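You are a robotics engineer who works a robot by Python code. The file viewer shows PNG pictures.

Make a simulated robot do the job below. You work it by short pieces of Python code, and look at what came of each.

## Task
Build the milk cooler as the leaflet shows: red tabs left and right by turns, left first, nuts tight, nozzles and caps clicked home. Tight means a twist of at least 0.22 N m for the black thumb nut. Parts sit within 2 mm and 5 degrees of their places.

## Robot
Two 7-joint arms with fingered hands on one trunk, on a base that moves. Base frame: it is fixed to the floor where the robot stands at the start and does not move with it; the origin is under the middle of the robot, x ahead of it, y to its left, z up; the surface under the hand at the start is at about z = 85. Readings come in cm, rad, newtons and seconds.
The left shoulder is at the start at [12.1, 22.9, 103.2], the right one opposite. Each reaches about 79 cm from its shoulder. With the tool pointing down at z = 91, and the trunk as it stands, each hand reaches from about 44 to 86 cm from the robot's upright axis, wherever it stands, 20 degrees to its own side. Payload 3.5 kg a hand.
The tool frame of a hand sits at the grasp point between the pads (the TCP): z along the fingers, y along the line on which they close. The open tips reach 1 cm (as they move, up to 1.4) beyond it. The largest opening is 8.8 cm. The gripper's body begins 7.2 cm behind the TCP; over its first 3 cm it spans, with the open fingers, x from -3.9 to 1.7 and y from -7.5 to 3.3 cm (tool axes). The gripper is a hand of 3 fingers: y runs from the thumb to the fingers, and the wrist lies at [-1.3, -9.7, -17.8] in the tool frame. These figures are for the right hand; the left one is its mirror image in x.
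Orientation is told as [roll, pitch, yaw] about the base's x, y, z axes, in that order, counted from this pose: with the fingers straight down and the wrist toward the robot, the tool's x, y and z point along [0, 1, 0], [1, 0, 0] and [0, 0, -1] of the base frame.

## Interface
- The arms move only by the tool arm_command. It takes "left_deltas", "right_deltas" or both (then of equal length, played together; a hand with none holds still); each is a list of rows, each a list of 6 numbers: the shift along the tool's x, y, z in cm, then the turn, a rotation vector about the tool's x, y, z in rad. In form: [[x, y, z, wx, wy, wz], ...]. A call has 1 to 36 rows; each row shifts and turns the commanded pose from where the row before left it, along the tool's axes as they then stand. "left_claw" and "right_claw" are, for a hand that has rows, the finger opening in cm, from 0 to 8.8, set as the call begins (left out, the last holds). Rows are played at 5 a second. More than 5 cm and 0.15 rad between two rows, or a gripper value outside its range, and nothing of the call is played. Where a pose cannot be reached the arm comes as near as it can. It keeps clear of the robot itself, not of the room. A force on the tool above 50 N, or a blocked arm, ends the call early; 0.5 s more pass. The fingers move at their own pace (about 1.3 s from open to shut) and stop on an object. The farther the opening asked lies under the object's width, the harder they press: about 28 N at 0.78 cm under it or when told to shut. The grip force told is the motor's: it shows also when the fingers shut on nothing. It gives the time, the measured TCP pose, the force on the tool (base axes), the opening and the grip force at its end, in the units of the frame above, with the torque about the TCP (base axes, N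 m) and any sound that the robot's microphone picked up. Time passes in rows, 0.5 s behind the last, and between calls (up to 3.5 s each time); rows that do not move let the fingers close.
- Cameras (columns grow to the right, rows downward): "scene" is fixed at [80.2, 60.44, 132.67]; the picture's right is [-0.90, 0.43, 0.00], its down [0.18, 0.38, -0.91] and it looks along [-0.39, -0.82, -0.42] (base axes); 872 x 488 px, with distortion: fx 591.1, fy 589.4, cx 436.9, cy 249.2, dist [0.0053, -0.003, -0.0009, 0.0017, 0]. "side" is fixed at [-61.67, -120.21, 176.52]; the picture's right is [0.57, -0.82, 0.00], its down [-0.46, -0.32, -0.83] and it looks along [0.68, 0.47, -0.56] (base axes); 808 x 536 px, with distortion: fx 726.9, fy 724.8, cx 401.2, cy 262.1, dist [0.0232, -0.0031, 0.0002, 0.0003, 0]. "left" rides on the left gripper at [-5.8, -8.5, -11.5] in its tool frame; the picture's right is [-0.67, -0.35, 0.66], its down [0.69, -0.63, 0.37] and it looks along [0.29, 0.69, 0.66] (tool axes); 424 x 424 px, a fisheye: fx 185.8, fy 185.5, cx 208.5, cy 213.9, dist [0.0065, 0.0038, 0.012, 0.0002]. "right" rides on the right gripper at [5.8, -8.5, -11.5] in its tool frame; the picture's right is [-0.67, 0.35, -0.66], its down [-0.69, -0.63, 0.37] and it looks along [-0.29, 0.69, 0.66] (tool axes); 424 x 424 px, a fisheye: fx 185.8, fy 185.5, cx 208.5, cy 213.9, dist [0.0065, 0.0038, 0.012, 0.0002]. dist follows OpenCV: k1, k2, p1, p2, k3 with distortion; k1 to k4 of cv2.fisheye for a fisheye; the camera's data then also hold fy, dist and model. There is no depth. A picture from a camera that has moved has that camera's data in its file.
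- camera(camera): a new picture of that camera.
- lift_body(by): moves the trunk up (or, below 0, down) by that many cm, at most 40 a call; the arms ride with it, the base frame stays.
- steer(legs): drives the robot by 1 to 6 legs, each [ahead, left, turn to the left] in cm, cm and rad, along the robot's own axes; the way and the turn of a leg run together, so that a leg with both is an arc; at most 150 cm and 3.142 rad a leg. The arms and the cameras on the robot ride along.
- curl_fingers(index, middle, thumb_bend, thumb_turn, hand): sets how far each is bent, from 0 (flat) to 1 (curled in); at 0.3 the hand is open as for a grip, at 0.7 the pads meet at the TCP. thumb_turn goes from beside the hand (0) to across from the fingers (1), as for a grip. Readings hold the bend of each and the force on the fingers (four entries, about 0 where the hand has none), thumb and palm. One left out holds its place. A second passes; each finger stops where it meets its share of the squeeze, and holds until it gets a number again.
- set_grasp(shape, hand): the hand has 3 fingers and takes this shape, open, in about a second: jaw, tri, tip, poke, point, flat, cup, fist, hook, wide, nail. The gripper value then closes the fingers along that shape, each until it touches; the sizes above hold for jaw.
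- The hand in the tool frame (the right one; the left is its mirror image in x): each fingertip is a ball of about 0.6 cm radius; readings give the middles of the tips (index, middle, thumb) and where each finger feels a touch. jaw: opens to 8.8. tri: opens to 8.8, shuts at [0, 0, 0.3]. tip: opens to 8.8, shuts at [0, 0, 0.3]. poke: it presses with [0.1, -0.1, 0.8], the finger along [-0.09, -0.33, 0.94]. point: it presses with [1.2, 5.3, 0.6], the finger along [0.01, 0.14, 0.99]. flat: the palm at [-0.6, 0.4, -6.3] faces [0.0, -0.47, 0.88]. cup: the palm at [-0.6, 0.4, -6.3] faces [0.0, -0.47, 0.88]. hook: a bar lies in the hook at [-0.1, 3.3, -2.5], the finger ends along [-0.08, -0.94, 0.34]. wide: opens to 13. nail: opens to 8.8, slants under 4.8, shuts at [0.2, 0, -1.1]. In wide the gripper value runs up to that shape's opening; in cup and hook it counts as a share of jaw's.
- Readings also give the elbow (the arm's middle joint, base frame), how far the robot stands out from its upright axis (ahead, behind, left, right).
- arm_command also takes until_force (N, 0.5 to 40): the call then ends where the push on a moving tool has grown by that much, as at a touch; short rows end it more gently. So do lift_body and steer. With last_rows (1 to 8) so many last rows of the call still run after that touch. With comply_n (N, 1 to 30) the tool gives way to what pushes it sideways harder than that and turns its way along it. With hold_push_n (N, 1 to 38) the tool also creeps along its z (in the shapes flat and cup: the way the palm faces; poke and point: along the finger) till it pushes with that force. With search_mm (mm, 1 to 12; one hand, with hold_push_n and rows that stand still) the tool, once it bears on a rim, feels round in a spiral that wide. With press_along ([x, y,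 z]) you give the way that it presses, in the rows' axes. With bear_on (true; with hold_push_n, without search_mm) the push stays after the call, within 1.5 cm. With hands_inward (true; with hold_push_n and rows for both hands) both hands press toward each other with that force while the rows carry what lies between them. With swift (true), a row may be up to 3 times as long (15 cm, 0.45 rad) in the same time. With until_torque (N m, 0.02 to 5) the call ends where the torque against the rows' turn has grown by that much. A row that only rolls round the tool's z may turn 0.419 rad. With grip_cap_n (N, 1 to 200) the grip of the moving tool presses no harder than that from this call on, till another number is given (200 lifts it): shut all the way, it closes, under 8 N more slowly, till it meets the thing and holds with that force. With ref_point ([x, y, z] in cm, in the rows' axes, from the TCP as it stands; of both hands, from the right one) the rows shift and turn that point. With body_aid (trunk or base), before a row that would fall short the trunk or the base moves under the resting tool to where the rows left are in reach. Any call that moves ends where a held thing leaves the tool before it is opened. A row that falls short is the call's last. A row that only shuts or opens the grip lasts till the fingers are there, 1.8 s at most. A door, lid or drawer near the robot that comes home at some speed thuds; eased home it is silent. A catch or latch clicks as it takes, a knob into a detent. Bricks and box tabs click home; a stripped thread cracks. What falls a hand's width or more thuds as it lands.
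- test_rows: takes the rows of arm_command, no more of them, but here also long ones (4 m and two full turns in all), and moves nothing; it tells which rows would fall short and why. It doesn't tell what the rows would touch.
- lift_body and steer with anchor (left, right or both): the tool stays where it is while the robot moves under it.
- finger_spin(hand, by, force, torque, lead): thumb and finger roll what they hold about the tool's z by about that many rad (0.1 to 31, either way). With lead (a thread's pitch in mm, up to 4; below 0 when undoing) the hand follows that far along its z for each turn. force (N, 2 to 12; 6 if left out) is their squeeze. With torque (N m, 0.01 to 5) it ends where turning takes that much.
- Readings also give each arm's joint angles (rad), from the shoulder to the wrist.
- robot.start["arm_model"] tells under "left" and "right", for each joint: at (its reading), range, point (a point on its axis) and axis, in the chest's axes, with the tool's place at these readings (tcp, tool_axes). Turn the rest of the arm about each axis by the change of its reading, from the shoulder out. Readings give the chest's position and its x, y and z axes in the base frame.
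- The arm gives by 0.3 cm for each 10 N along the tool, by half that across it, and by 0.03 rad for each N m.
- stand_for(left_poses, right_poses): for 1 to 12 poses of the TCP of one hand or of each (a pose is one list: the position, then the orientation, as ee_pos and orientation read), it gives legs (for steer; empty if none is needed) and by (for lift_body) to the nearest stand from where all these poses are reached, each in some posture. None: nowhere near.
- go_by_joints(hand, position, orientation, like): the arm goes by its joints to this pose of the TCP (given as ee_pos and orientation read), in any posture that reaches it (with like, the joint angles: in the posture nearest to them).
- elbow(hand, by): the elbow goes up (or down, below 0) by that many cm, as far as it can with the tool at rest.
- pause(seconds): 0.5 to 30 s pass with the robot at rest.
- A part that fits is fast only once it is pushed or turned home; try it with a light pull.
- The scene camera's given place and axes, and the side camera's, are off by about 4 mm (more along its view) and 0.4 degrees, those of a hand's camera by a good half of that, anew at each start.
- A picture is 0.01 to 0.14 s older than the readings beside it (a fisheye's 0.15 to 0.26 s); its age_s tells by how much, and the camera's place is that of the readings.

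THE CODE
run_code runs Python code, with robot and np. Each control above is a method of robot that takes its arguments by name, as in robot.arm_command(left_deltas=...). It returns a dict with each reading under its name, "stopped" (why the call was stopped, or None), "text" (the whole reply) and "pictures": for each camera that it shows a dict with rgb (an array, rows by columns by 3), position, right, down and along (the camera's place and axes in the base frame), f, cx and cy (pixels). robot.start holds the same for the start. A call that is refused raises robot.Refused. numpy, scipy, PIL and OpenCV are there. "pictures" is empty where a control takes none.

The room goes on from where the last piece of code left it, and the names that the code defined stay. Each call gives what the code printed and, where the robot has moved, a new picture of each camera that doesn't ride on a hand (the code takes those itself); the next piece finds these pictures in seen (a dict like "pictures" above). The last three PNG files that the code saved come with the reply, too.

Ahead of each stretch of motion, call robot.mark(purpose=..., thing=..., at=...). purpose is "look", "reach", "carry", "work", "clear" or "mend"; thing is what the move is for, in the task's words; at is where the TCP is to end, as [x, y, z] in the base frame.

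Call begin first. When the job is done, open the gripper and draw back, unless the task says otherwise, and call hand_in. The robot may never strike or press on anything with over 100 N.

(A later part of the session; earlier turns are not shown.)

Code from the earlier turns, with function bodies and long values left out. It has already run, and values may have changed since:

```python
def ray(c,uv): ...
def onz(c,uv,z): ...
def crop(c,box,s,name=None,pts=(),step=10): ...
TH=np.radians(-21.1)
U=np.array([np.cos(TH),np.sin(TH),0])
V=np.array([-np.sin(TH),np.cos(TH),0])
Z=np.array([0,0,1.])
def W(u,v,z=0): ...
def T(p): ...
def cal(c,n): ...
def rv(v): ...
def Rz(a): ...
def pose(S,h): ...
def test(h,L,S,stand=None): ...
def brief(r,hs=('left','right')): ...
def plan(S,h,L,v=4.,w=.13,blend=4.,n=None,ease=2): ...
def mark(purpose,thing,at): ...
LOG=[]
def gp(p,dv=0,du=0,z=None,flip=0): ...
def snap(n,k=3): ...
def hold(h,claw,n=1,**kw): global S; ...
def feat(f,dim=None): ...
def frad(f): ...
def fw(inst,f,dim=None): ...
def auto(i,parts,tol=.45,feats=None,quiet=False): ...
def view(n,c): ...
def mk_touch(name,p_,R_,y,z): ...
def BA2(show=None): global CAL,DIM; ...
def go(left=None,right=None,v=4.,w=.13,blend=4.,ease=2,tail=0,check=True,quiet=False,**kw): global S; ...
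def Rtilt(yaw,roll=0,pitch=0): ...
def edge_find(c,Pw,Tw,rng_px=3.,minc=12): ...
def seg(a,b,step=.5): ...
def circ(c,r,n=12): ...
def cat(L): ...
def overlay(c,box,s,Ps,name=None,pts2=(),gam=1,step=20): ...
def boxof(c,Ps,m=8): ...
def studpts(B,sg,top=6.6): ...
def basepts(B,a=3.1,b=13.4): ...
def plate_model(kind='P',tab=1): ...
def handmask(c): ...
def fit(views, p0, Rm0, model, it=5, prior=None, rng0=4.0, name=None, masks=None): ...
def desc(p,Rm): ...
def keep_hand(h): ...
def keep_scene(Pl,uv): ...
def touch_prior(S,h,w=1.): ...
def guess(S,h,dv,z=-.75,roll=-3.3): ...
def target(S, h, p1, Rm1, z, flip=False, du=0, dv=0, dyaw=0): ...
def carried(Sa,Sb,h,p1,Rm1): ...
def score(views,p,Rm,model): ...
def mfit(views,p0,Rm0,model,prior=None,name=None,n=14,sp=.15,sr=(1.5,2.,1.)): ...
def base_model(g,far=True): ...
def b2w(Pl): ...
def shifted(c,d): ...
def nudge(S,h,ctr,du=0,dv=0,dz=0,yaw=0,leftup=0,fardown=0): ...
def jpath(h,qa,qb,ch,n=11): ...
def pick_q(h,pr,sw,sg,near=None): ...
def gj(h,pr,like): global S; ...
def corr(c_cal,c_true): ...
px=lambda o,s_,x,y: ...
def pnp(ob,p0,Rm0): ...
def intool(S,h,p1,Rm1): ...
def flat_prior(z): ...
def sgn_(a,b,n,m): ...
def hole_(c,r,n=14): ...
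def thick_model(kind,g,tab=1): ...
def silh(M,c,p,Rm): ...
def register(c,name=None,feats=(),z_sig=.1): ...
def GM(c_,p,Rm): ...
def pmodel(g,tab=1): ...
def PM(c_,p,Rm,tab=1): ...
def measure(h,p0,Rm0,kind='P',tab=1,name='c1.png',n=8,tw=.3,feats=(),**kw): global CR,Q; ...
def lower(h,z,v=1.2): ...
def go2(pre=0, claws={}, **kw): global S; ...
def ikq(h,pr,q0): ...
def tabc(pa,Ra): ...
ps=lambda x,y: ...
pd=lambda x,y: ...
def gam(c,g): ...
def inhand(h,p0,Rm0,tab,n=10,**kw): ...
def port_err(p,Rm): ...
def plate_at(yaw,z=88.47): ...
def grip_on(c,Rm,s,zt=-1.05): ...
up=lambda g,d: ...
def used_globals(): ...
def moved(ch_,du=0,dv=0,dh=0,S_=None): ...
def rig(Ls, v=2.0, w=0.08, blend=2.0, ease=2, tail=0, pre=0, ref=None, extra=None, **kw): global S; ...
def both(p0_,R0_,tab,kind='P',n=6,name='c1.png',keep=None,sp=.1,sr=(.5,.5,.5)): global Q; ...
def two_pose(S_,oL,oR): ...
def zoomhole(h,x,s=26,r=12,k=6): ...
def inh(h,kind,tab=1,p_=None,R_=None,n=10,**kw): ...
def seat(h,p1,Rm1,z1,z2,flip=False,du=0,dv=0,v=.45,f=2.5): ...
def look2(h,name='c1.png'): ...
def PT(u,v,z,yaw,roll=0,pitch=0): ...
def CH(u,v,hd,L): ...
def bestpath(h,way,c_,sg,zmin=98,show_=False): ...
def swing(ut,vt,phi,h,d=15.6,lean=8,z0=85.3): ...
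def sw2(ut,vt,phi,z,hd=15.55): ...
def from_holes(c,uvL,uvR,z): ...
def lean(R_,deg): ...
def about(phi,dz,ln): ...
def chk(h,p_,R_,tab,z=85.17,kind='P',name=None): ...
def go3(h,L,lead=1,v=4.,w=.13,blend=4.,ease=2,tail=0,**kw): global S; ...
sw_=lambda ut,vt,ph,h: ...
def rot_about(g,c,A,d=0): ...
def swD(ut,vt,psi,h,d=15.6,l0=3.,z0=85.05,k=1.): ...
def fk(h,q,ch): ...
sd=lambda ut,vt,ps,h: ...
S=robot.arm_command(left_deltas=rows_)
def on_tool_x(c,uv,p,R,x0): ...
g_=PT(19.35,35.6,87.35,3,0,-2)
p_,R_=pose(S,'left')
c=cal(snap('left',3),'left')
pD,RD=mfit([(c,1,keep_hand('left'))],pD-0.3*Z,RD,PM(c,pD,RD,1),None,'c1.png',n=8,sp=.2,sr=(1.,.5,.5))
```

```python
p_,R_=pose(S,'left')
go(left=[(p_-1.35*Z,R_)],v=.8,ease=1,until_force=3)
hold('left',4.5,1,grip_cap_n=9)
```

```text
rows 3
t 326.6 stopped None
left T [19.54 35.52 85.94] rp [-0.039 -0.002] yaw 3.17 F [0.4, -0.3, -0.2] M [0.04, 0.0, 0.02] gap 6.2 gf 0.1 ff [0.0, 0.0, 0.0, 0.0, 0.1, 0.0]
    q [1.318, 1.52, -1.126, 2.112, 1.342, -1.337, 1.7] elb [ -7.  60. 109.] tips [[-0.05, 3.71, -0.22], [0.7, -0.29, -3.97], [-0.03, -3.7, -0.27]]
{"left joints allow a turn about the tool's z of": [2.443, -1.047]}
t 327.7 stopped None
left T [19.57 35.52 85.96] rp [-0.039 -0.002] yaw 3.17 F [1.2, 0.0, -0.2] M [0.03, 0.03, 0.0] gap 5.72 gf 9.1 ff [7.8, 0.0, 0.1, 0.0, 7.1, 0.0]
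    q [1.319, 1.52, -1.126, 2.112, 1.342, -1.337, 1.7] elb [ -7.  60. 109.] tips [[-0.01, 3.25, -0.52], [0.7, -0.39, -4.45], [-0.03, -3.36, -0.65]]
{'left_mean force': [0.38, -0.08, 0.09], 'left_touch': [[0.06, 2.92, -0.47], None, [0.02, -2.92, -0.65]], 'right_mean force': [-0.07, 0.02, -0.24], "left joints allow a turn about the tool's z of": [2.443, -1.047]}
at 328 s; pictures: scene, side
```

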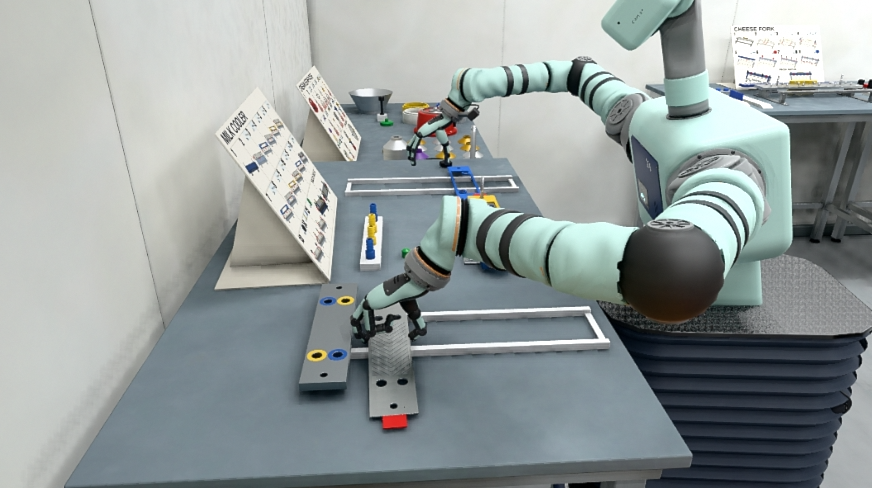

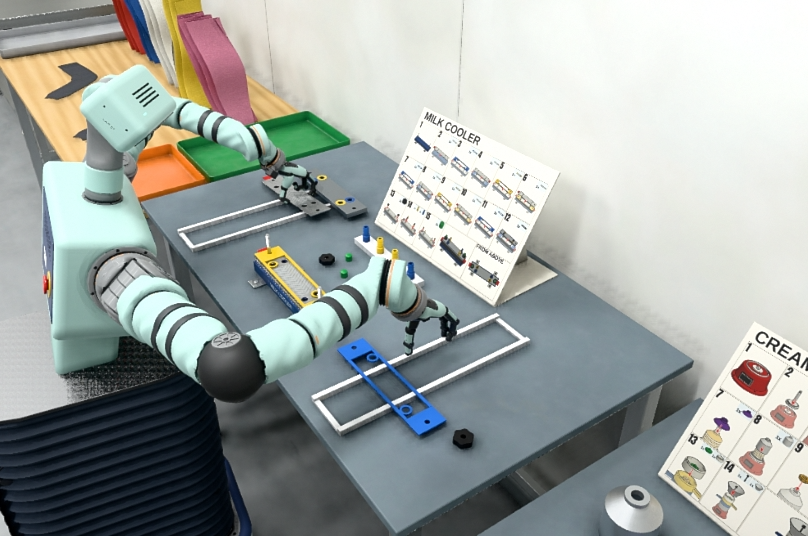

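```python
g_=PT(17.2,31.6,85.75,0,0,0)
mark('mend','last plate, tab left',g_[0])
go(left=[g_],v=1.5,w=.05,ease=1,tail=1)
pD,RD,o_=chk('left',W(17.2,34.0,86.3),Rz(TH),1,z=86.3,name='c1.png')
```

```text
rows 5
t 329.1 stopped None
left T [17.19 31.59 85.75] rp [ 0.004 -0.001] yaw 0.13 F [0.7, -0.3, 0.7] M [0.03, -0.01, -0.02] gap 5.64 gf 8.3 ff [7.5, 0.0, 0.0, 0.0, 7.3, 0.0]
    q [1.363, 1.433, -1.145, 2.201, 1.346, -1.497, 1.822] elb [ -5.  59. 108.] tips [[0.03, 3.18, -0.54], [0.67, -0.31, -4.89], [-0.03, -3.36, -0.65]]
{'left_touch': [[0.0, 2.93, -0.65], None, [0.06, -2.93, -0.6]], "left joints allow a turn about the tool's z of": [2.443, -0.873]}
scores [139, 139, 139, 139, 139]
centre [17.284 34.001 86.318] holes [17.407 45.487 86.341] [17.162 22.515 86.296] yaw -0.61  left-up 0.11  far-down 0.19
fit 0.13 [153]
in tool: centre [ 2.417  0.099 -0.559] long axis [1.    0.013 0.002] across [-0.013  1.     0.004]
at 329 s; pictures: scene, side, c1.png
```

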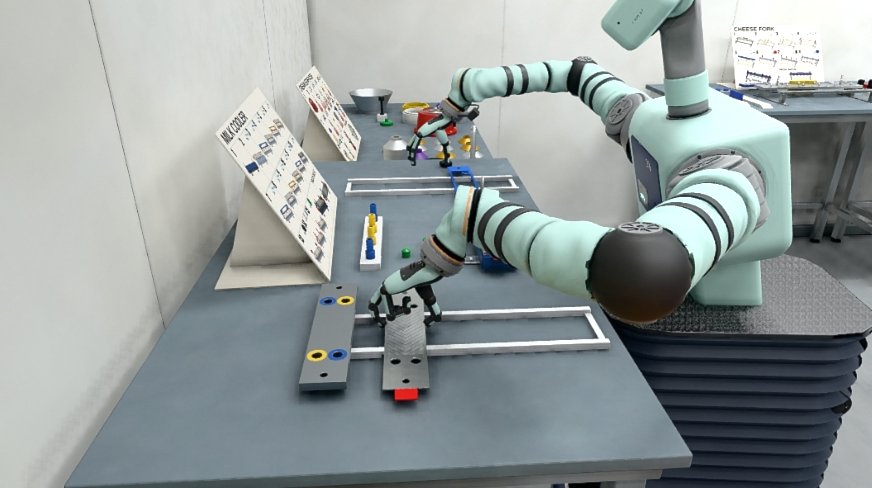

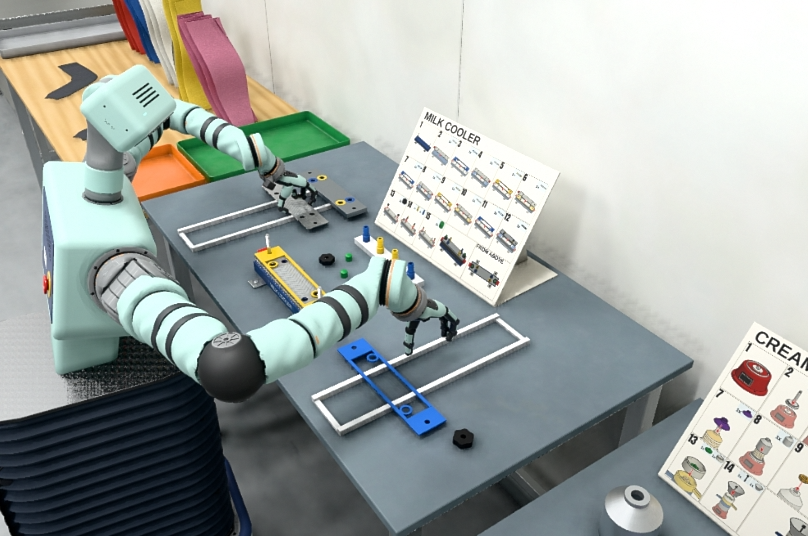

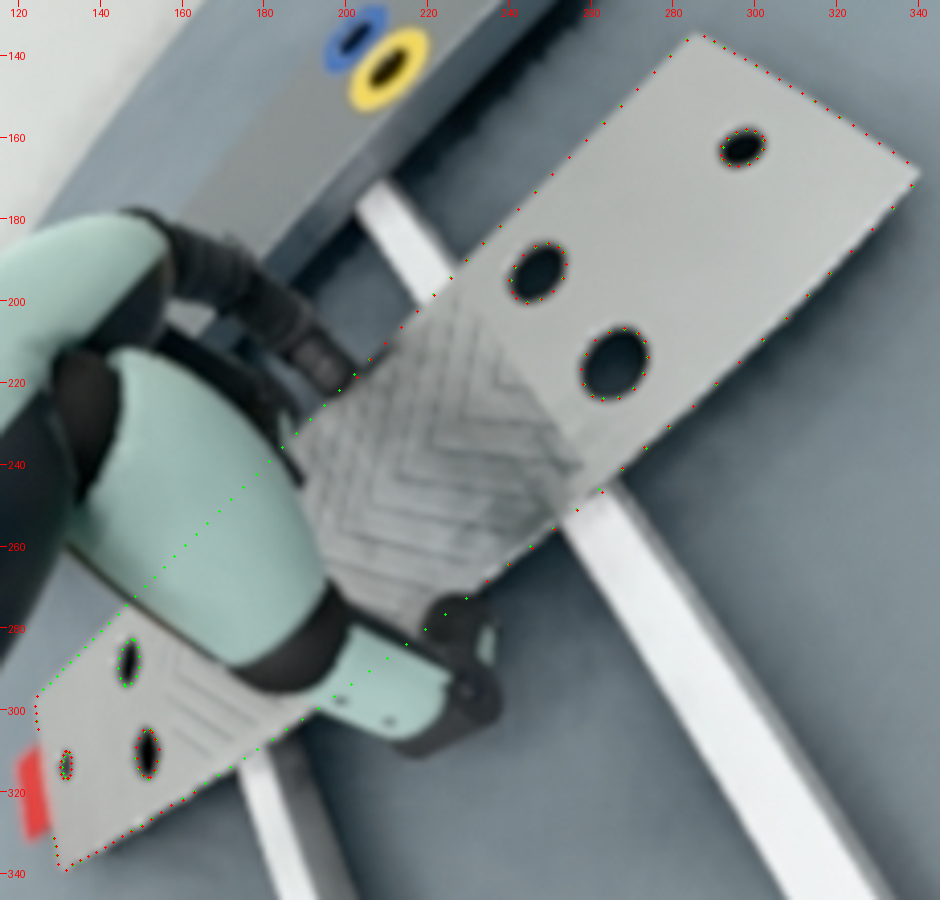

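```python
p_,R_=pose(S,'left')
g_=PT(17.2,34.25,85.97,-0.6)
mark('reach','last plate, tab left',g_[0])
go3('left',[(p_+1.6*Z,R_),up(g_,2.6)],lead=2,v=1.6,blend=1.,ease=1,left_claw=6.4,grip_cap_n=14)
S=robot.set_grasp(shape='jaw',hand='left'); LOG.append(S)
go(left=[up(g_,0.8)],v=1.0,ease=1,tail=2,left_claw=7.0)
pD,RD,o_=chk('left',pD,RD,1,z=86.36,name='c1.png')
```

```text
rows 6
t 331.3 stopped None
left T [17.06 34.31 88.57] rp [0.003 0.   ] yaw -0.9 F [-0.2, 0.5, 0.2] M [-0.01, 0.03, -0.03] gap 6.35 gf 0.1 ff [0.1, 0.1, 0.1, 0.1, 0.0, 0.0]
    q [1.37, 1.552, -1.098, 2.21, 1.429, -1.424, 1.688] elb [ -8.  60. 110.] tips [[-0.01, 3.76, -0.05], [0.72, -0.33, -4.06], [0.01, -3.71, -0.21]]
{"left joints allow a turn about the tool's z of": [2.269, -0.873]}
rows 3
t 333.5 stopped None
left T [17.09 34.27 86.83] rp [-0.003 -0.003] yaw -0.44 F [0.6, 0.0, 0.2] M [-0.02, 0.0, 0.01] gap 7.06 gf 0.1 ff [0.0, 0.0, 0.0, 0.1, 0.1, 0.0]
    q [1.332, 1.531, -1.11, 2.203, 1.368, -1.4, 1.71] elb [ -7.  60. 109.] tips [[-0.51, 4.14, 0.34], [0.94, 4.14, 0.31], [-0.01, -4.1, 0.22]]
{'left_mean force': [0.07, 0.29, -0.14], 'right_mean force': [-0.03, 0.05, 0.07], "left joints allow a turn about the tool's z of": [2.269, -0.873]}
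scores [146, 146, 146, 146, 146]
centre [17.187 33.998 86.25 ] holes [17.299 45.484 86.26 ] [17.075 22.512 86.24 ] yaw -0.56  left-up 0.05  far-down 0.01
fit 0.11 [158]
in tool: centre [-0.269  0.099  0.581] long axis [ 1.     0.002 -0.004] across [-0.002  1.     0.003]
at 334 s; pictures: scene, side, c1.png
```

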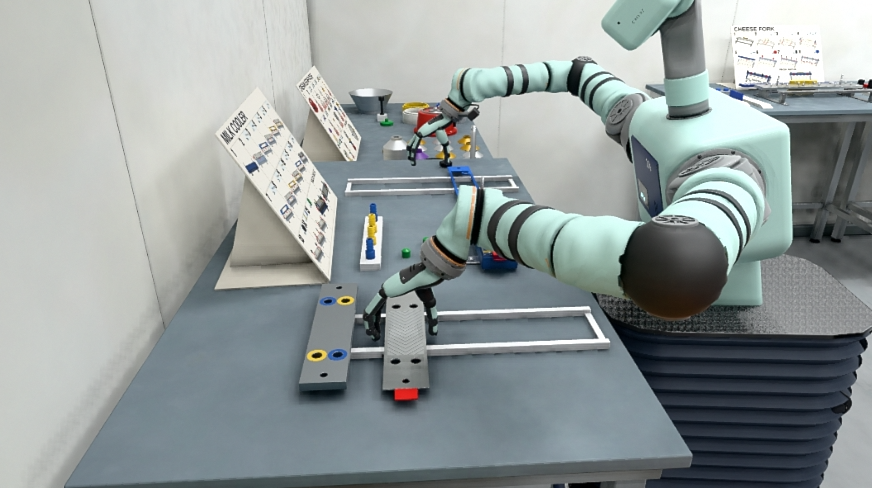

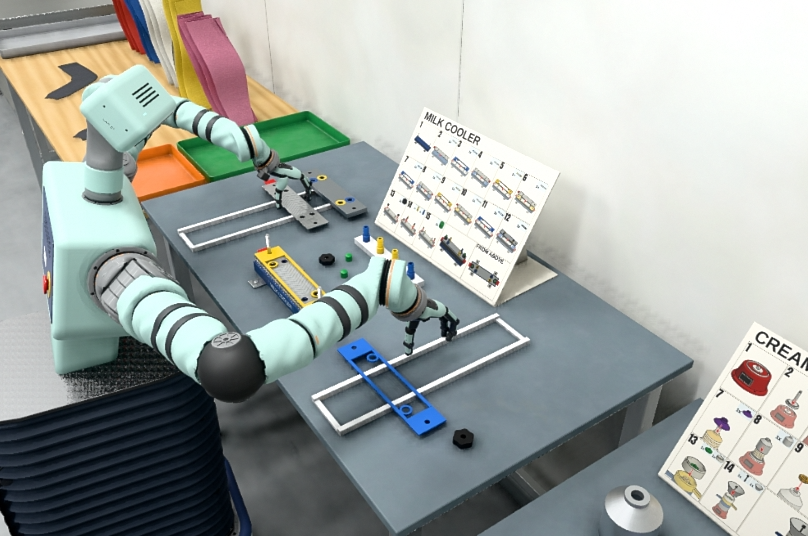

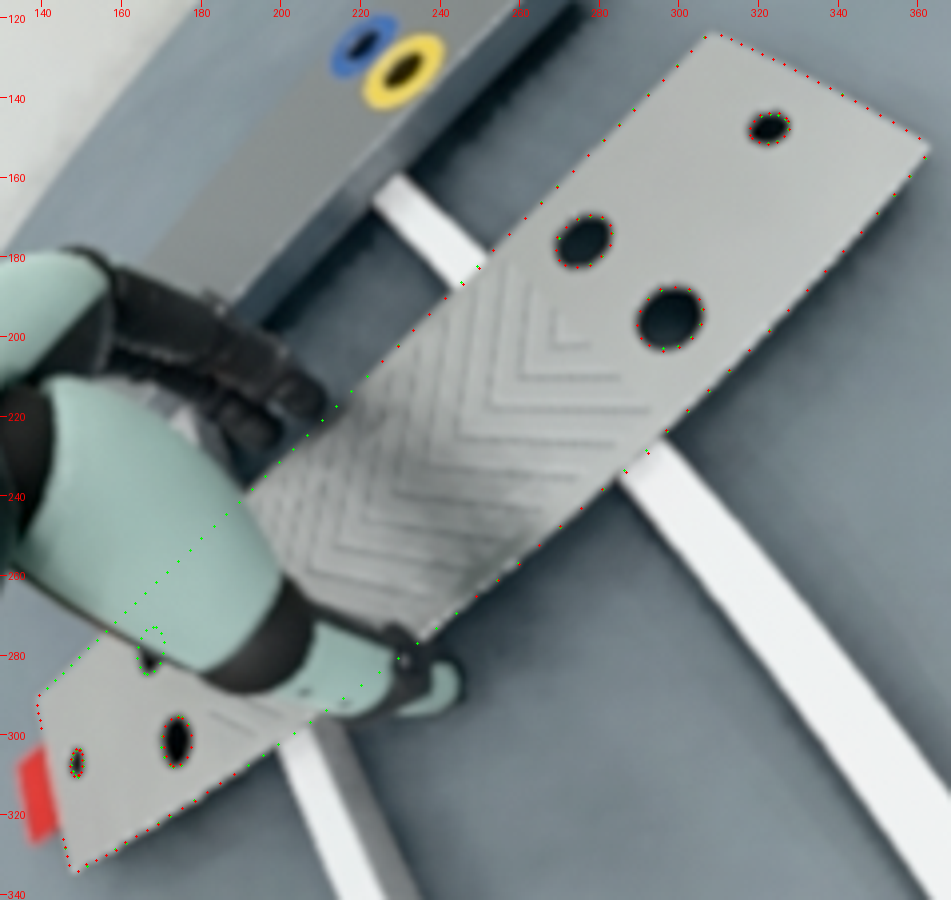

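```python
S=robot.arm_command(left_deltas=[[0.06,0.05,0.45,0,0,0],[0.04,0.03,0.38,0,0,0]]); LOG.append(S); brief(S,['left'])
hold('left',3.5,1,grip_cap_n=14)
ff=S['left_finger forces']
if ff[0]>5 and ff[1]>1 and ff[4]>8:
    mark('carry','last plate, tab left',W(0,0,95.5))
    S=robot.lift_body(by=4); LOG.append(S); brief(S,['left'])
    pD,RD=inh('left','P',1,sr=(1.,3.,1.))
```

```text
t 334.3 stopped None
left T [17.27 34.3  86.  ] rp [-0.003 -0.003] yaw -0.44 F [0.1, 0.3, 1.2] M [-0.01, 0.01, 0.02] gap 7.0 gf 0.0 ff [0.1, 0.6, 0.0, 0.0, 0.0, 0.0]
    q [1.312, 1.522, -1.115, 2.197, 1.339, -1.388, 1.714] elb [ -7.  60. 109.] tips [[-0.52, 3.96, 0.28], [0.94, 4.14, 0.31], [-0.01, -4.1, 0.22]]
{'left_touch': [None, [0.79, 4.19, 1.0], None], "left joints allow a turn about the tool's z of": [2.269, -0.873]}
t 335.6 stopped None
left T [17.28 34.28 85.98] rp [-0.003 -0.001] yaw -0.44 F [0.2, -0.3, 0.9] M [0.06, 0.08, -0.01] gap 4.33 gf 13.9 ff [11.3, 1.9, 0.0, 0.1, 15.7, 0.0]
    q [1.314, 1.522, -1.117, 2.196, 1.342, -1.388, 1.712] elb [ -7.  60. 109.] tips [[-0.5, 2.69, 0.34], [0.9, 2.37, 0.23], [0.02, -3.0, 0.32]]
{'left_mean force': [-0.07, 0.06, 0.48], 'left_touch': [[-0.62, 3.02, -0.86], [1.02, 3.11, -0.76], [0.01, -2.91, -0.12]], 'right_mean force': [-0.03, -0.11, 0.01], "left joints allow a turn about the tool's z of": [2.269, -0.873]}
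t 336.7 stopped None
left T [17.45 34.23 89.75] rp [-0.004  0.004] yaw -0.44 F [-0.5, -0.4, -1.5] M [0.05, -0.01, 0.02] gap 4.24 gf 13.8 ff [12.5, 2.1, 0.0, 0.0, 14.6, 0.1]
    q [1.107, 1.408, -0.916, 2.114, 1.354, -1.475, 1.646] elb [ -8.  60. 110.] tips [[-0.5, 2.69, 0.34], [0.9, 2.47, 0.29], [-0.04, -2.9, 0.19]]
{'left_touch': [[-0.58, 3.02, -0.92], [0.95, 3.09, -0.9], [-0.02, -2.78, -0.4]]}
scores [118, 118, 118, 118, 118, 85, 84, 71, 57, 46]
centre [17.669 33.952 90.656] holes [18.152 45.423 90.284] [17.186 22.481 91.029] yaw -2.41  left-up -1.86  far-down -4.12
fit 0.23 [158]
in tool: centre [-0.276  0.219 -0.906] long axis [0.999 0.034 0.028] across [-0.032  0.997 -0.076]
at 337 s; pictures: scene, side, c1.png
```

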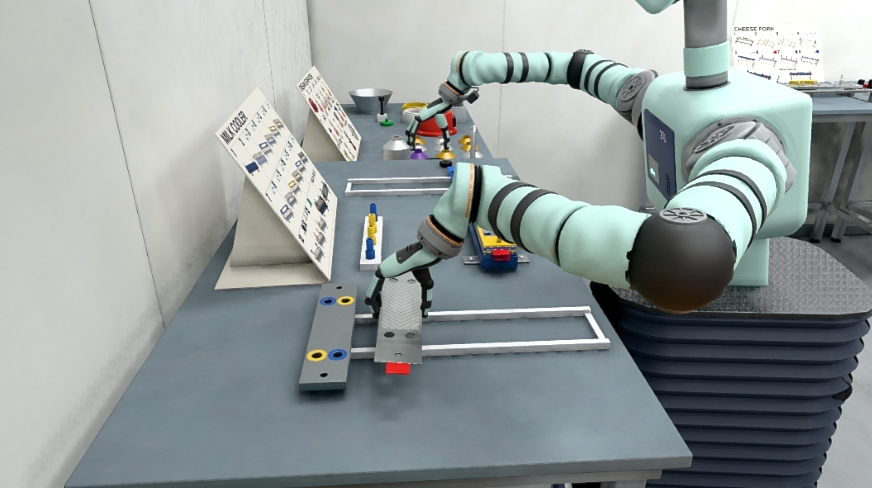

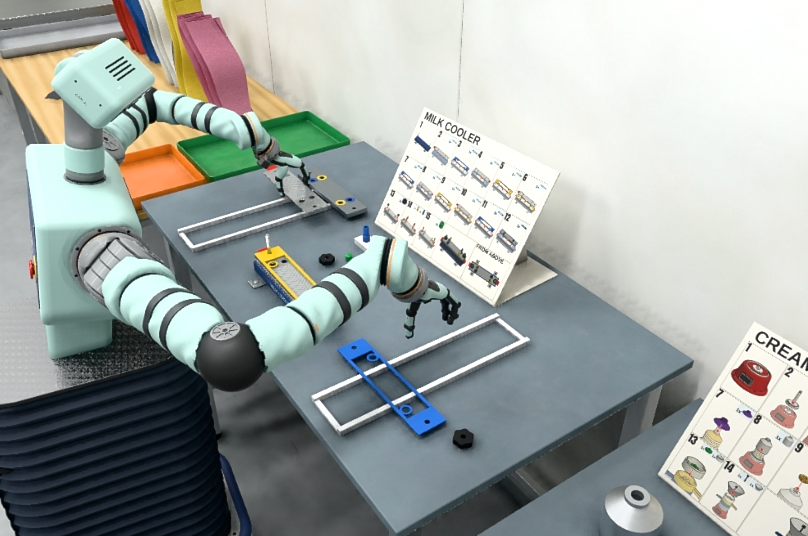

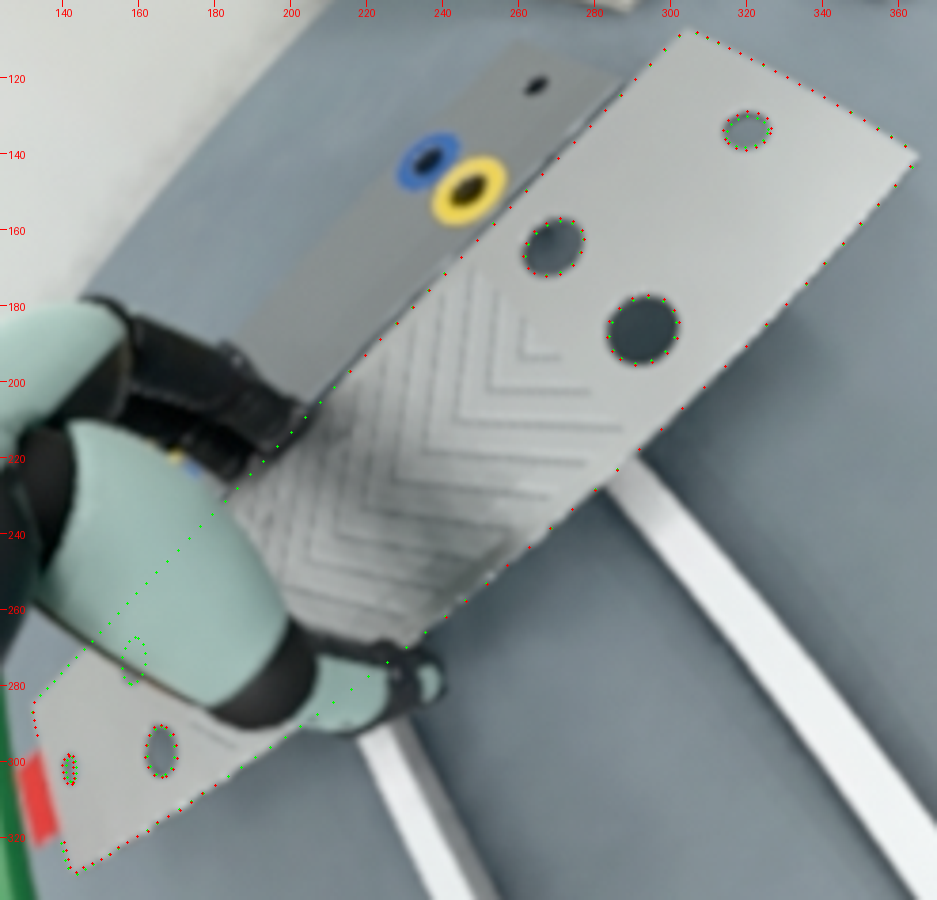

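```python
Sa=S
g_=target(S,'left',pD,RD,95.8)
b=S['robot x, y, heading']; st=T(np.r_[b[:2],0])[:2]; hd=b[2]-TH; st2=st-10*np.array([np.cos(hd),np.sin(hd)])
t=test('left',[PT(8,32,97,0),g_,up(g_,-5),up(g_,2),PT(27.5,33.4,86.8,0)],S,stand=(st2[0],st2[1],hd))['text']; print(t[:400])
if 'every row' in t:
    S=robot.steer(legs=[[-10,0,0]]); LOG.append(S); brief(S,['left'])
    pD,RD=carried(Sa,S,'left',pD,RD); Sa=S; p_,R_=pose(S,'left')
    g_=target(S,'left',pD,RD,95.8)
    go(left=[(p_+6.8*Z-1*U-2*V,g_[1]),(g_[0]+1.5*Z+10*V+2*U,g_[1]),g_],v=3.5,w=.1,blend=3,ease=3,tail=4)
    pD,RD=carried(Sa,S,'left',pD,RD)
    pD,RD=measure('left',pD,RD,'P',1,n=10,sr=(1.2,2.5,.7))
```

```text
every row is in reach
left fingertips at the last pose, as now bent (base frame): [[74.6, -17.5, 86.8], [74.8, -16.0, 86.8], [69.5, -15.0, 86.9]]
t 338.5 stopped None
left T [ 7.54 35.76 89.96] rp [-0.004  0.002] yaw -0.44 F [0.3, -1.3, -2.5] M [0.02, -0.01, 0.0] gap 4.23 gf 13.2 ff [12.5, 2.2, 0.0, 0.0, 14.7, 0.1]
    q [1.107, 1.407, -0.918, 2.114, 1.353, -1.473, 1.646] elb [-18.  61. 110.] tips [[-0.5, 2.69, 0.34], [0.9, 2.47, 0.29], [-0.04, -2.9, 0.19]]
{'left_touch': [[-0.62, 3.04, -0.88], [1.06, 3.05, -0.88], [0.03, -2.83, -0.42]]}
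rows 15
t 343.1 stopped None
left T [-0.4   0.11 94.93] rp [0.027 0.075] yaw 1.79 F [0.2, 0.5, -2.4] M [-0.03, -0.03, 0.01] gap 4.18 gf 14.4 ff [12.5, 2.2, 0.1, 0.0, 14.3, 0.0]
    q [1.834, 0.374, -1.29, 1.6, 1.799, -2.093, 2.452] elb [ -7.  30. 114.] tips [[-0.5, 2.69, 0.34], [0.9, 2.47, 0.29], [-0.04, -2.9, 0.19]]
{'left_mean force': [-0.11, -0.01, -2.22], 'left_touch': [[-0.6, 3.01, -0.91], [1.01, 3.08, -0.95], [0.11, -2.7, -0.53]], 'right_mean force': [0.15, -0.02, 0.15], "left joints allow a turn about the tool's z of": [2.793, -0.698]}
camera shift u,v,z 0.086 0.038 0.043 rot mrad [ 0.4 -1.  -0.6] 48 0
scores [106, 106, 106, 106, 105, 105, 105, 105, 105, 70]
centre [-0.037 -0.23  95.603] holes [ 0.019 11.256 95.769] [ -0.094 -11.715  95.438] yaw -0.28  left-up 0.83  far-down 0.15
fit 0.24 [154]
hole errors [array([-0.05, -0.14]), array([-0.12, -0.14])]
at 343 s; pictures: scene, side, c1.png
```

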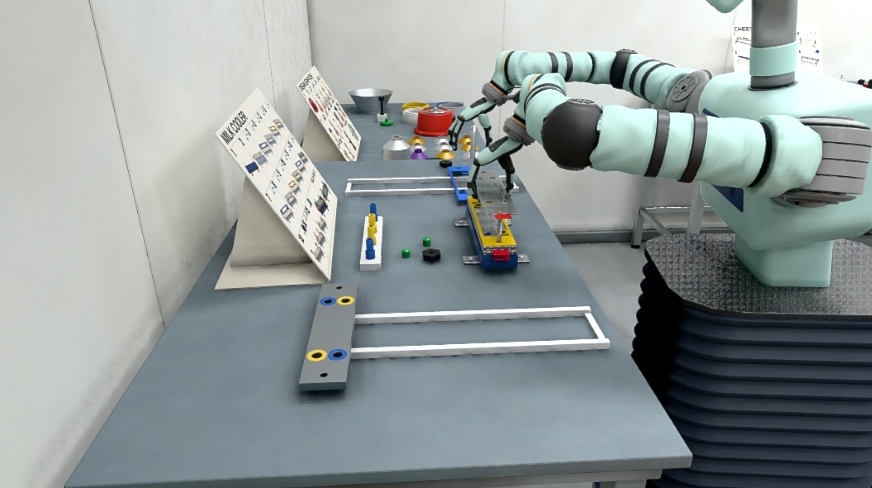

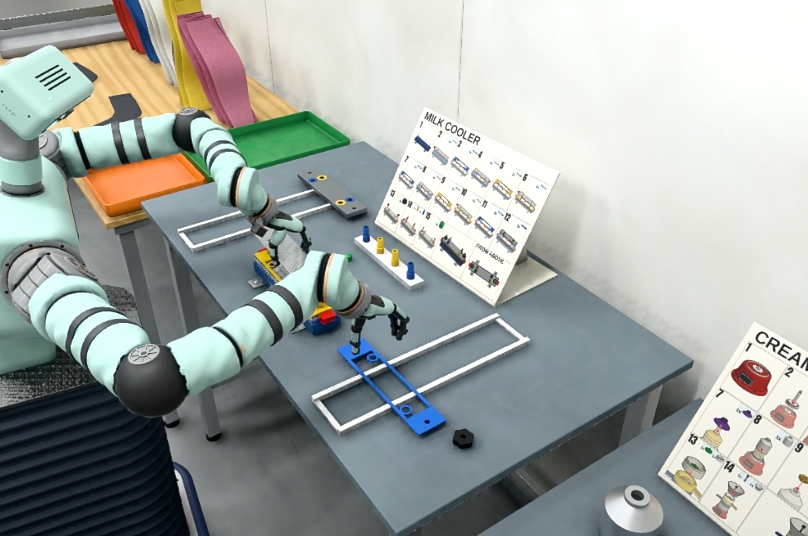

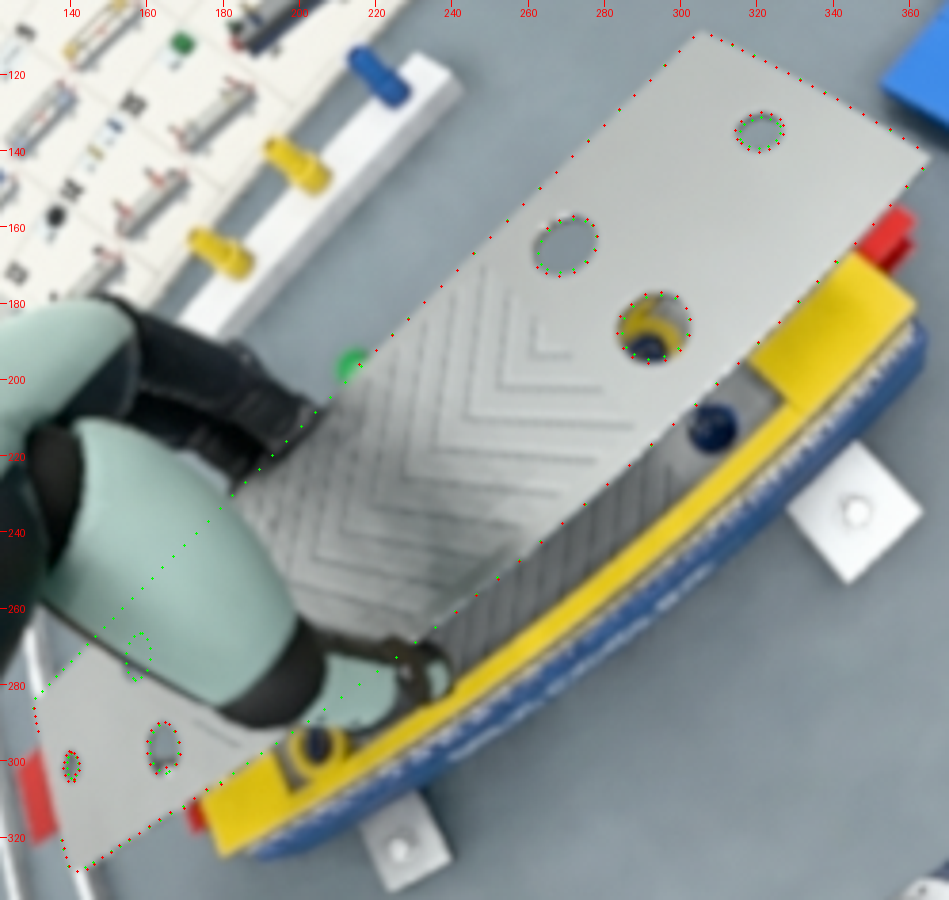

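```python
Sa=S
seat('left',pD,RD,95.3,93.9)
pD,RD=carried(Sa,S,'left',pD,RD); desc(pD,RD)
look2('left')
```

```text
rows 5
t 344.5 stopped stopped in row 5 (left hand): the force on the tool changed by as much as was asked; the commanded pose now lies on the row's line, as far along as the tool got
left T [-0.37  0.4  93.96] rp [0.018 0.077] yaw 2.19 F [0.8, -0.8, -2.3] M [-0.01, -0.01, 0.01] gap 3.96 gf 14.0 ff [11.4, 2.6, 0.0, 0.0, 13.3, 0.0]
    q [1.815, 0.375, -1.3, 1.609, 1.773, -2.075, 2.459] elb [ -7.  30. 113.] tips [[-0.52, 2.6, 0.34], [0.94, 2.29, 0.23], [0.01, -2.59, 0.18]]
{'left_touch': [[-0.52, 3.0, -1.02], [1.01, 2.93, -0.86], [-0.03, -2.79, -1.33]], "left joints allow a turn about the tool's z of": [2.967, -0.698], 'stopped in row 5 (left hand)': "the force on the tool changed by as much as was asked; the commanded pose now lies on the row's line, as far along as the tool got"}
centre [-0.006  0.068 94.636] holes [-0.037 11.555 94.698] [  0.025 -11.418  94.574] yaw 0.16  left-up 0.31  far-down 0.25
at 345 s; pictures: scene, side, c1.png
```

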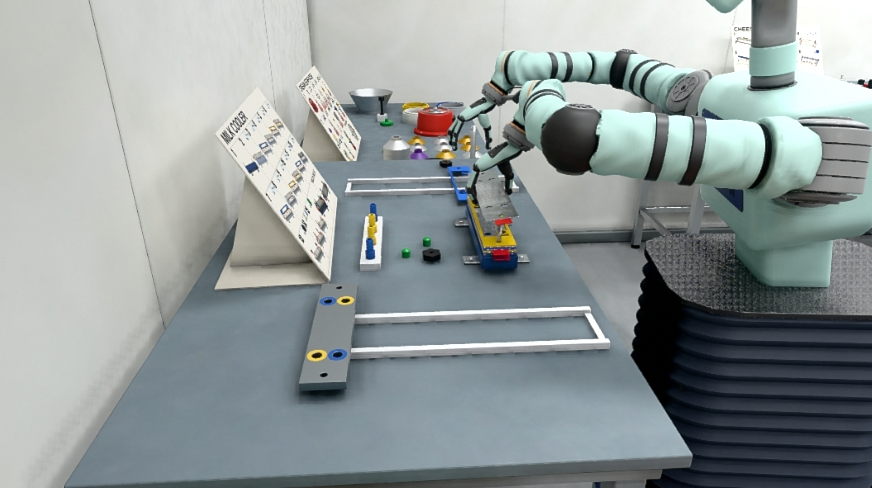

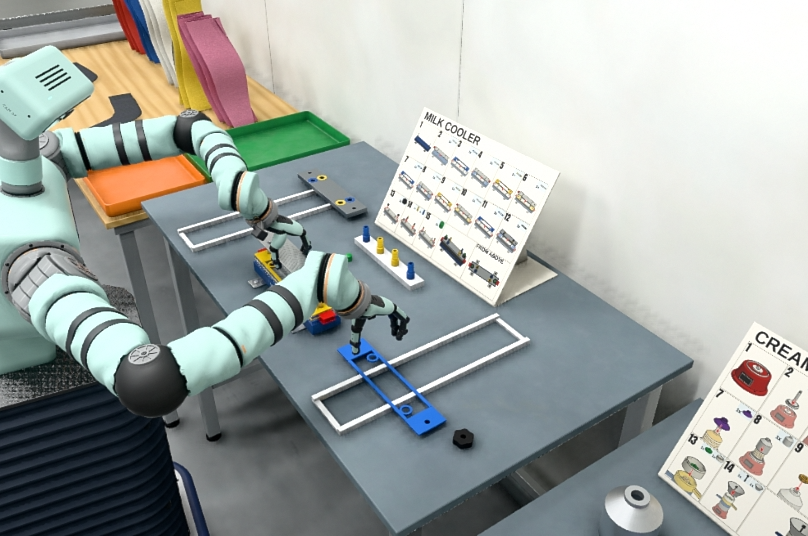

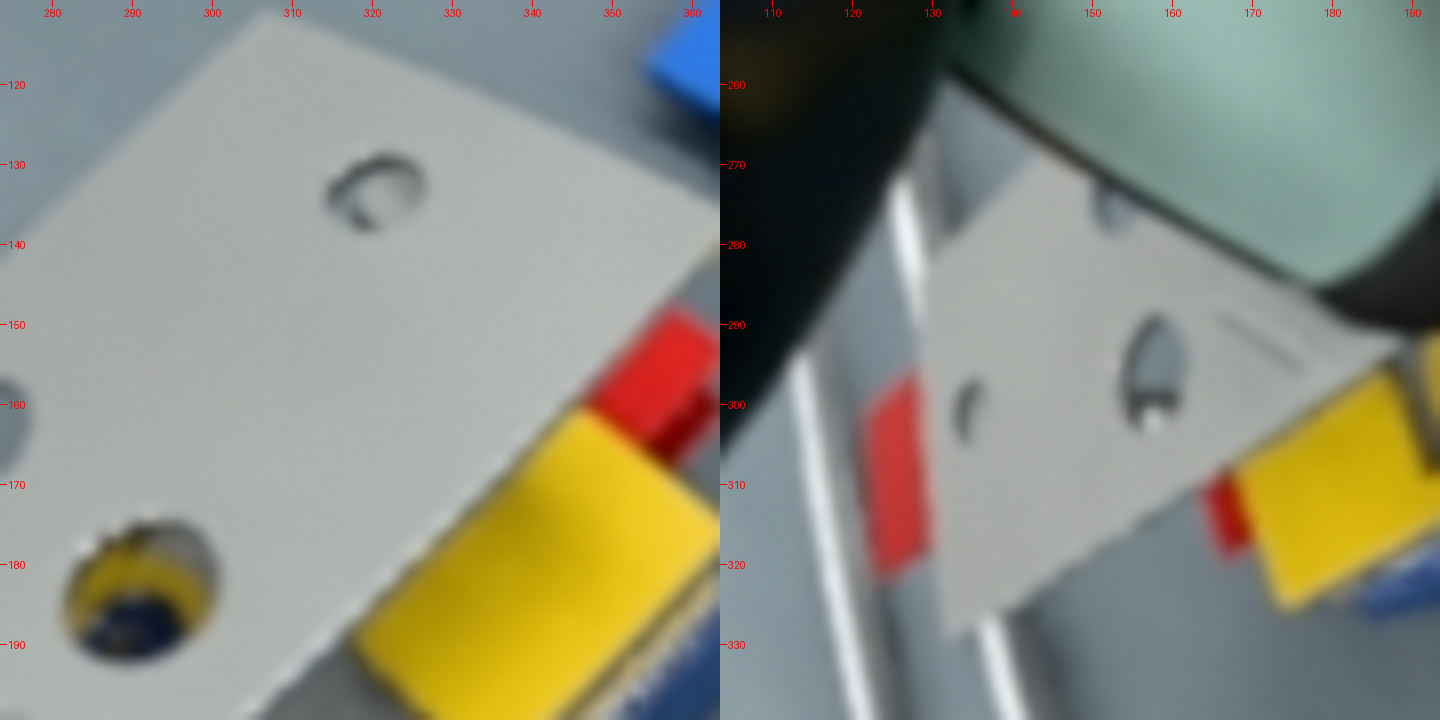

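```python
pD,RD=measure('left',pD+0.4*Z,RD@rv([0,np.radians(7),0]),'P',1,n=12,sr=(1.2,2.5,.7))
```

```text
camera shift u,v,z 0.013 0.175 0.051 rot mrad [-0.6 -1.   0.6] 48 0
scores [102, 102, 102, 102, 102, 102, 102, 102, 102, 102, 102, 102]
centre [ 0.077 -0.05  95.044] holes [ 0.041 11.431 95.432] [  0.114 -11.53   94.656] yaw 0.18  left-up 1.94  far-down 7.80
fit 0.29 [153]
hole errors [array([-0.03,  0.03]), array([0.09, 0.05])]
at 345 s; pictures: c1.png
```

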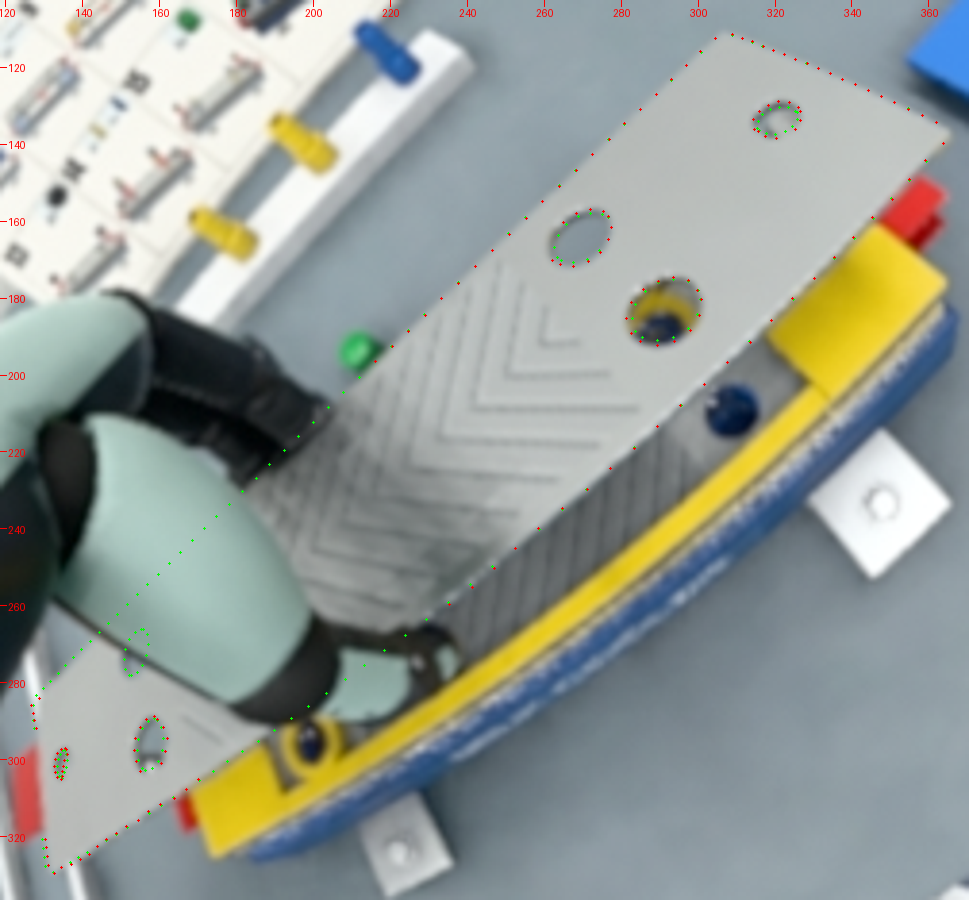

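```python
Sa=S
g_=target(S,'left',pD,RD,95.15)
go(left=[g_],v=.4,w=.04,ease=1,tail=3)
pD,RD=carried(Sa,S,'left',pD,RD); desc(pD,RD)
pD,RD=measure('left',pD,RD,'P',1,n=10,sr=(1.2,1.5,.5))
look2('left','c2.png')
```

```text
rows 5
t 346.3 stopped None
left T [-0.23  0.2  94.05] rp [-0.023 -0.063] yaw 1.73 F [-1.0, -0.4, -2.4] M [-0.01, 0.02, -0.03] gap 3.96 gf 14.5 ff [11.3, 2.5, 0.0, 0.0, 13.9, 0.1]
    q [1.822, 0.386, -1.346, 1.707, 1.646, -2.08, 2.564] elb [ -7.  30. 114.] tips [[-0.52, 2.6, 0.34], [0.88, 2.19, 0.2], [0.01, -2.59, 0.18]]
{'left_mean force': [-0.09, -0.14, -2.2], 'left_touch': [[-0.65, 3.0, -0.93], [0.98, 2.97, -0.98], [0.04, -2.76, -1.28]], 'right_mean force': [0.09, 0.07, -0.11], "left joints allow a turn about the tool's z of": [3.142, -0.524]}
centre [ 0.058 -0.214 95.202] holes [ 0.084 11.273 95.173] [  0.032 -11.701  95.231] yaw -0.13  left-up -0.14  far-down -0.29
camera shift u,v,z 0.015 0.051 0.087 rot mrad [1.  0.2 0.9] 48 0
scores [106, 106, 106, 106, 106, 106, 106, 106, 105, 75]
centre [-0.04  -0.113 95.183] holes [ 0.03  11.371 94.97 ] [ -0.111 -11.598  95.395] yaw -0.35  left-up -1.06  far-down -0.18
fit 0.27 [156]
hole errors [array([-0.04, -0.03]), array([-0.14, -0.02])]
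at 346 s; pictures: scene, side, c1.png, c2.png
```

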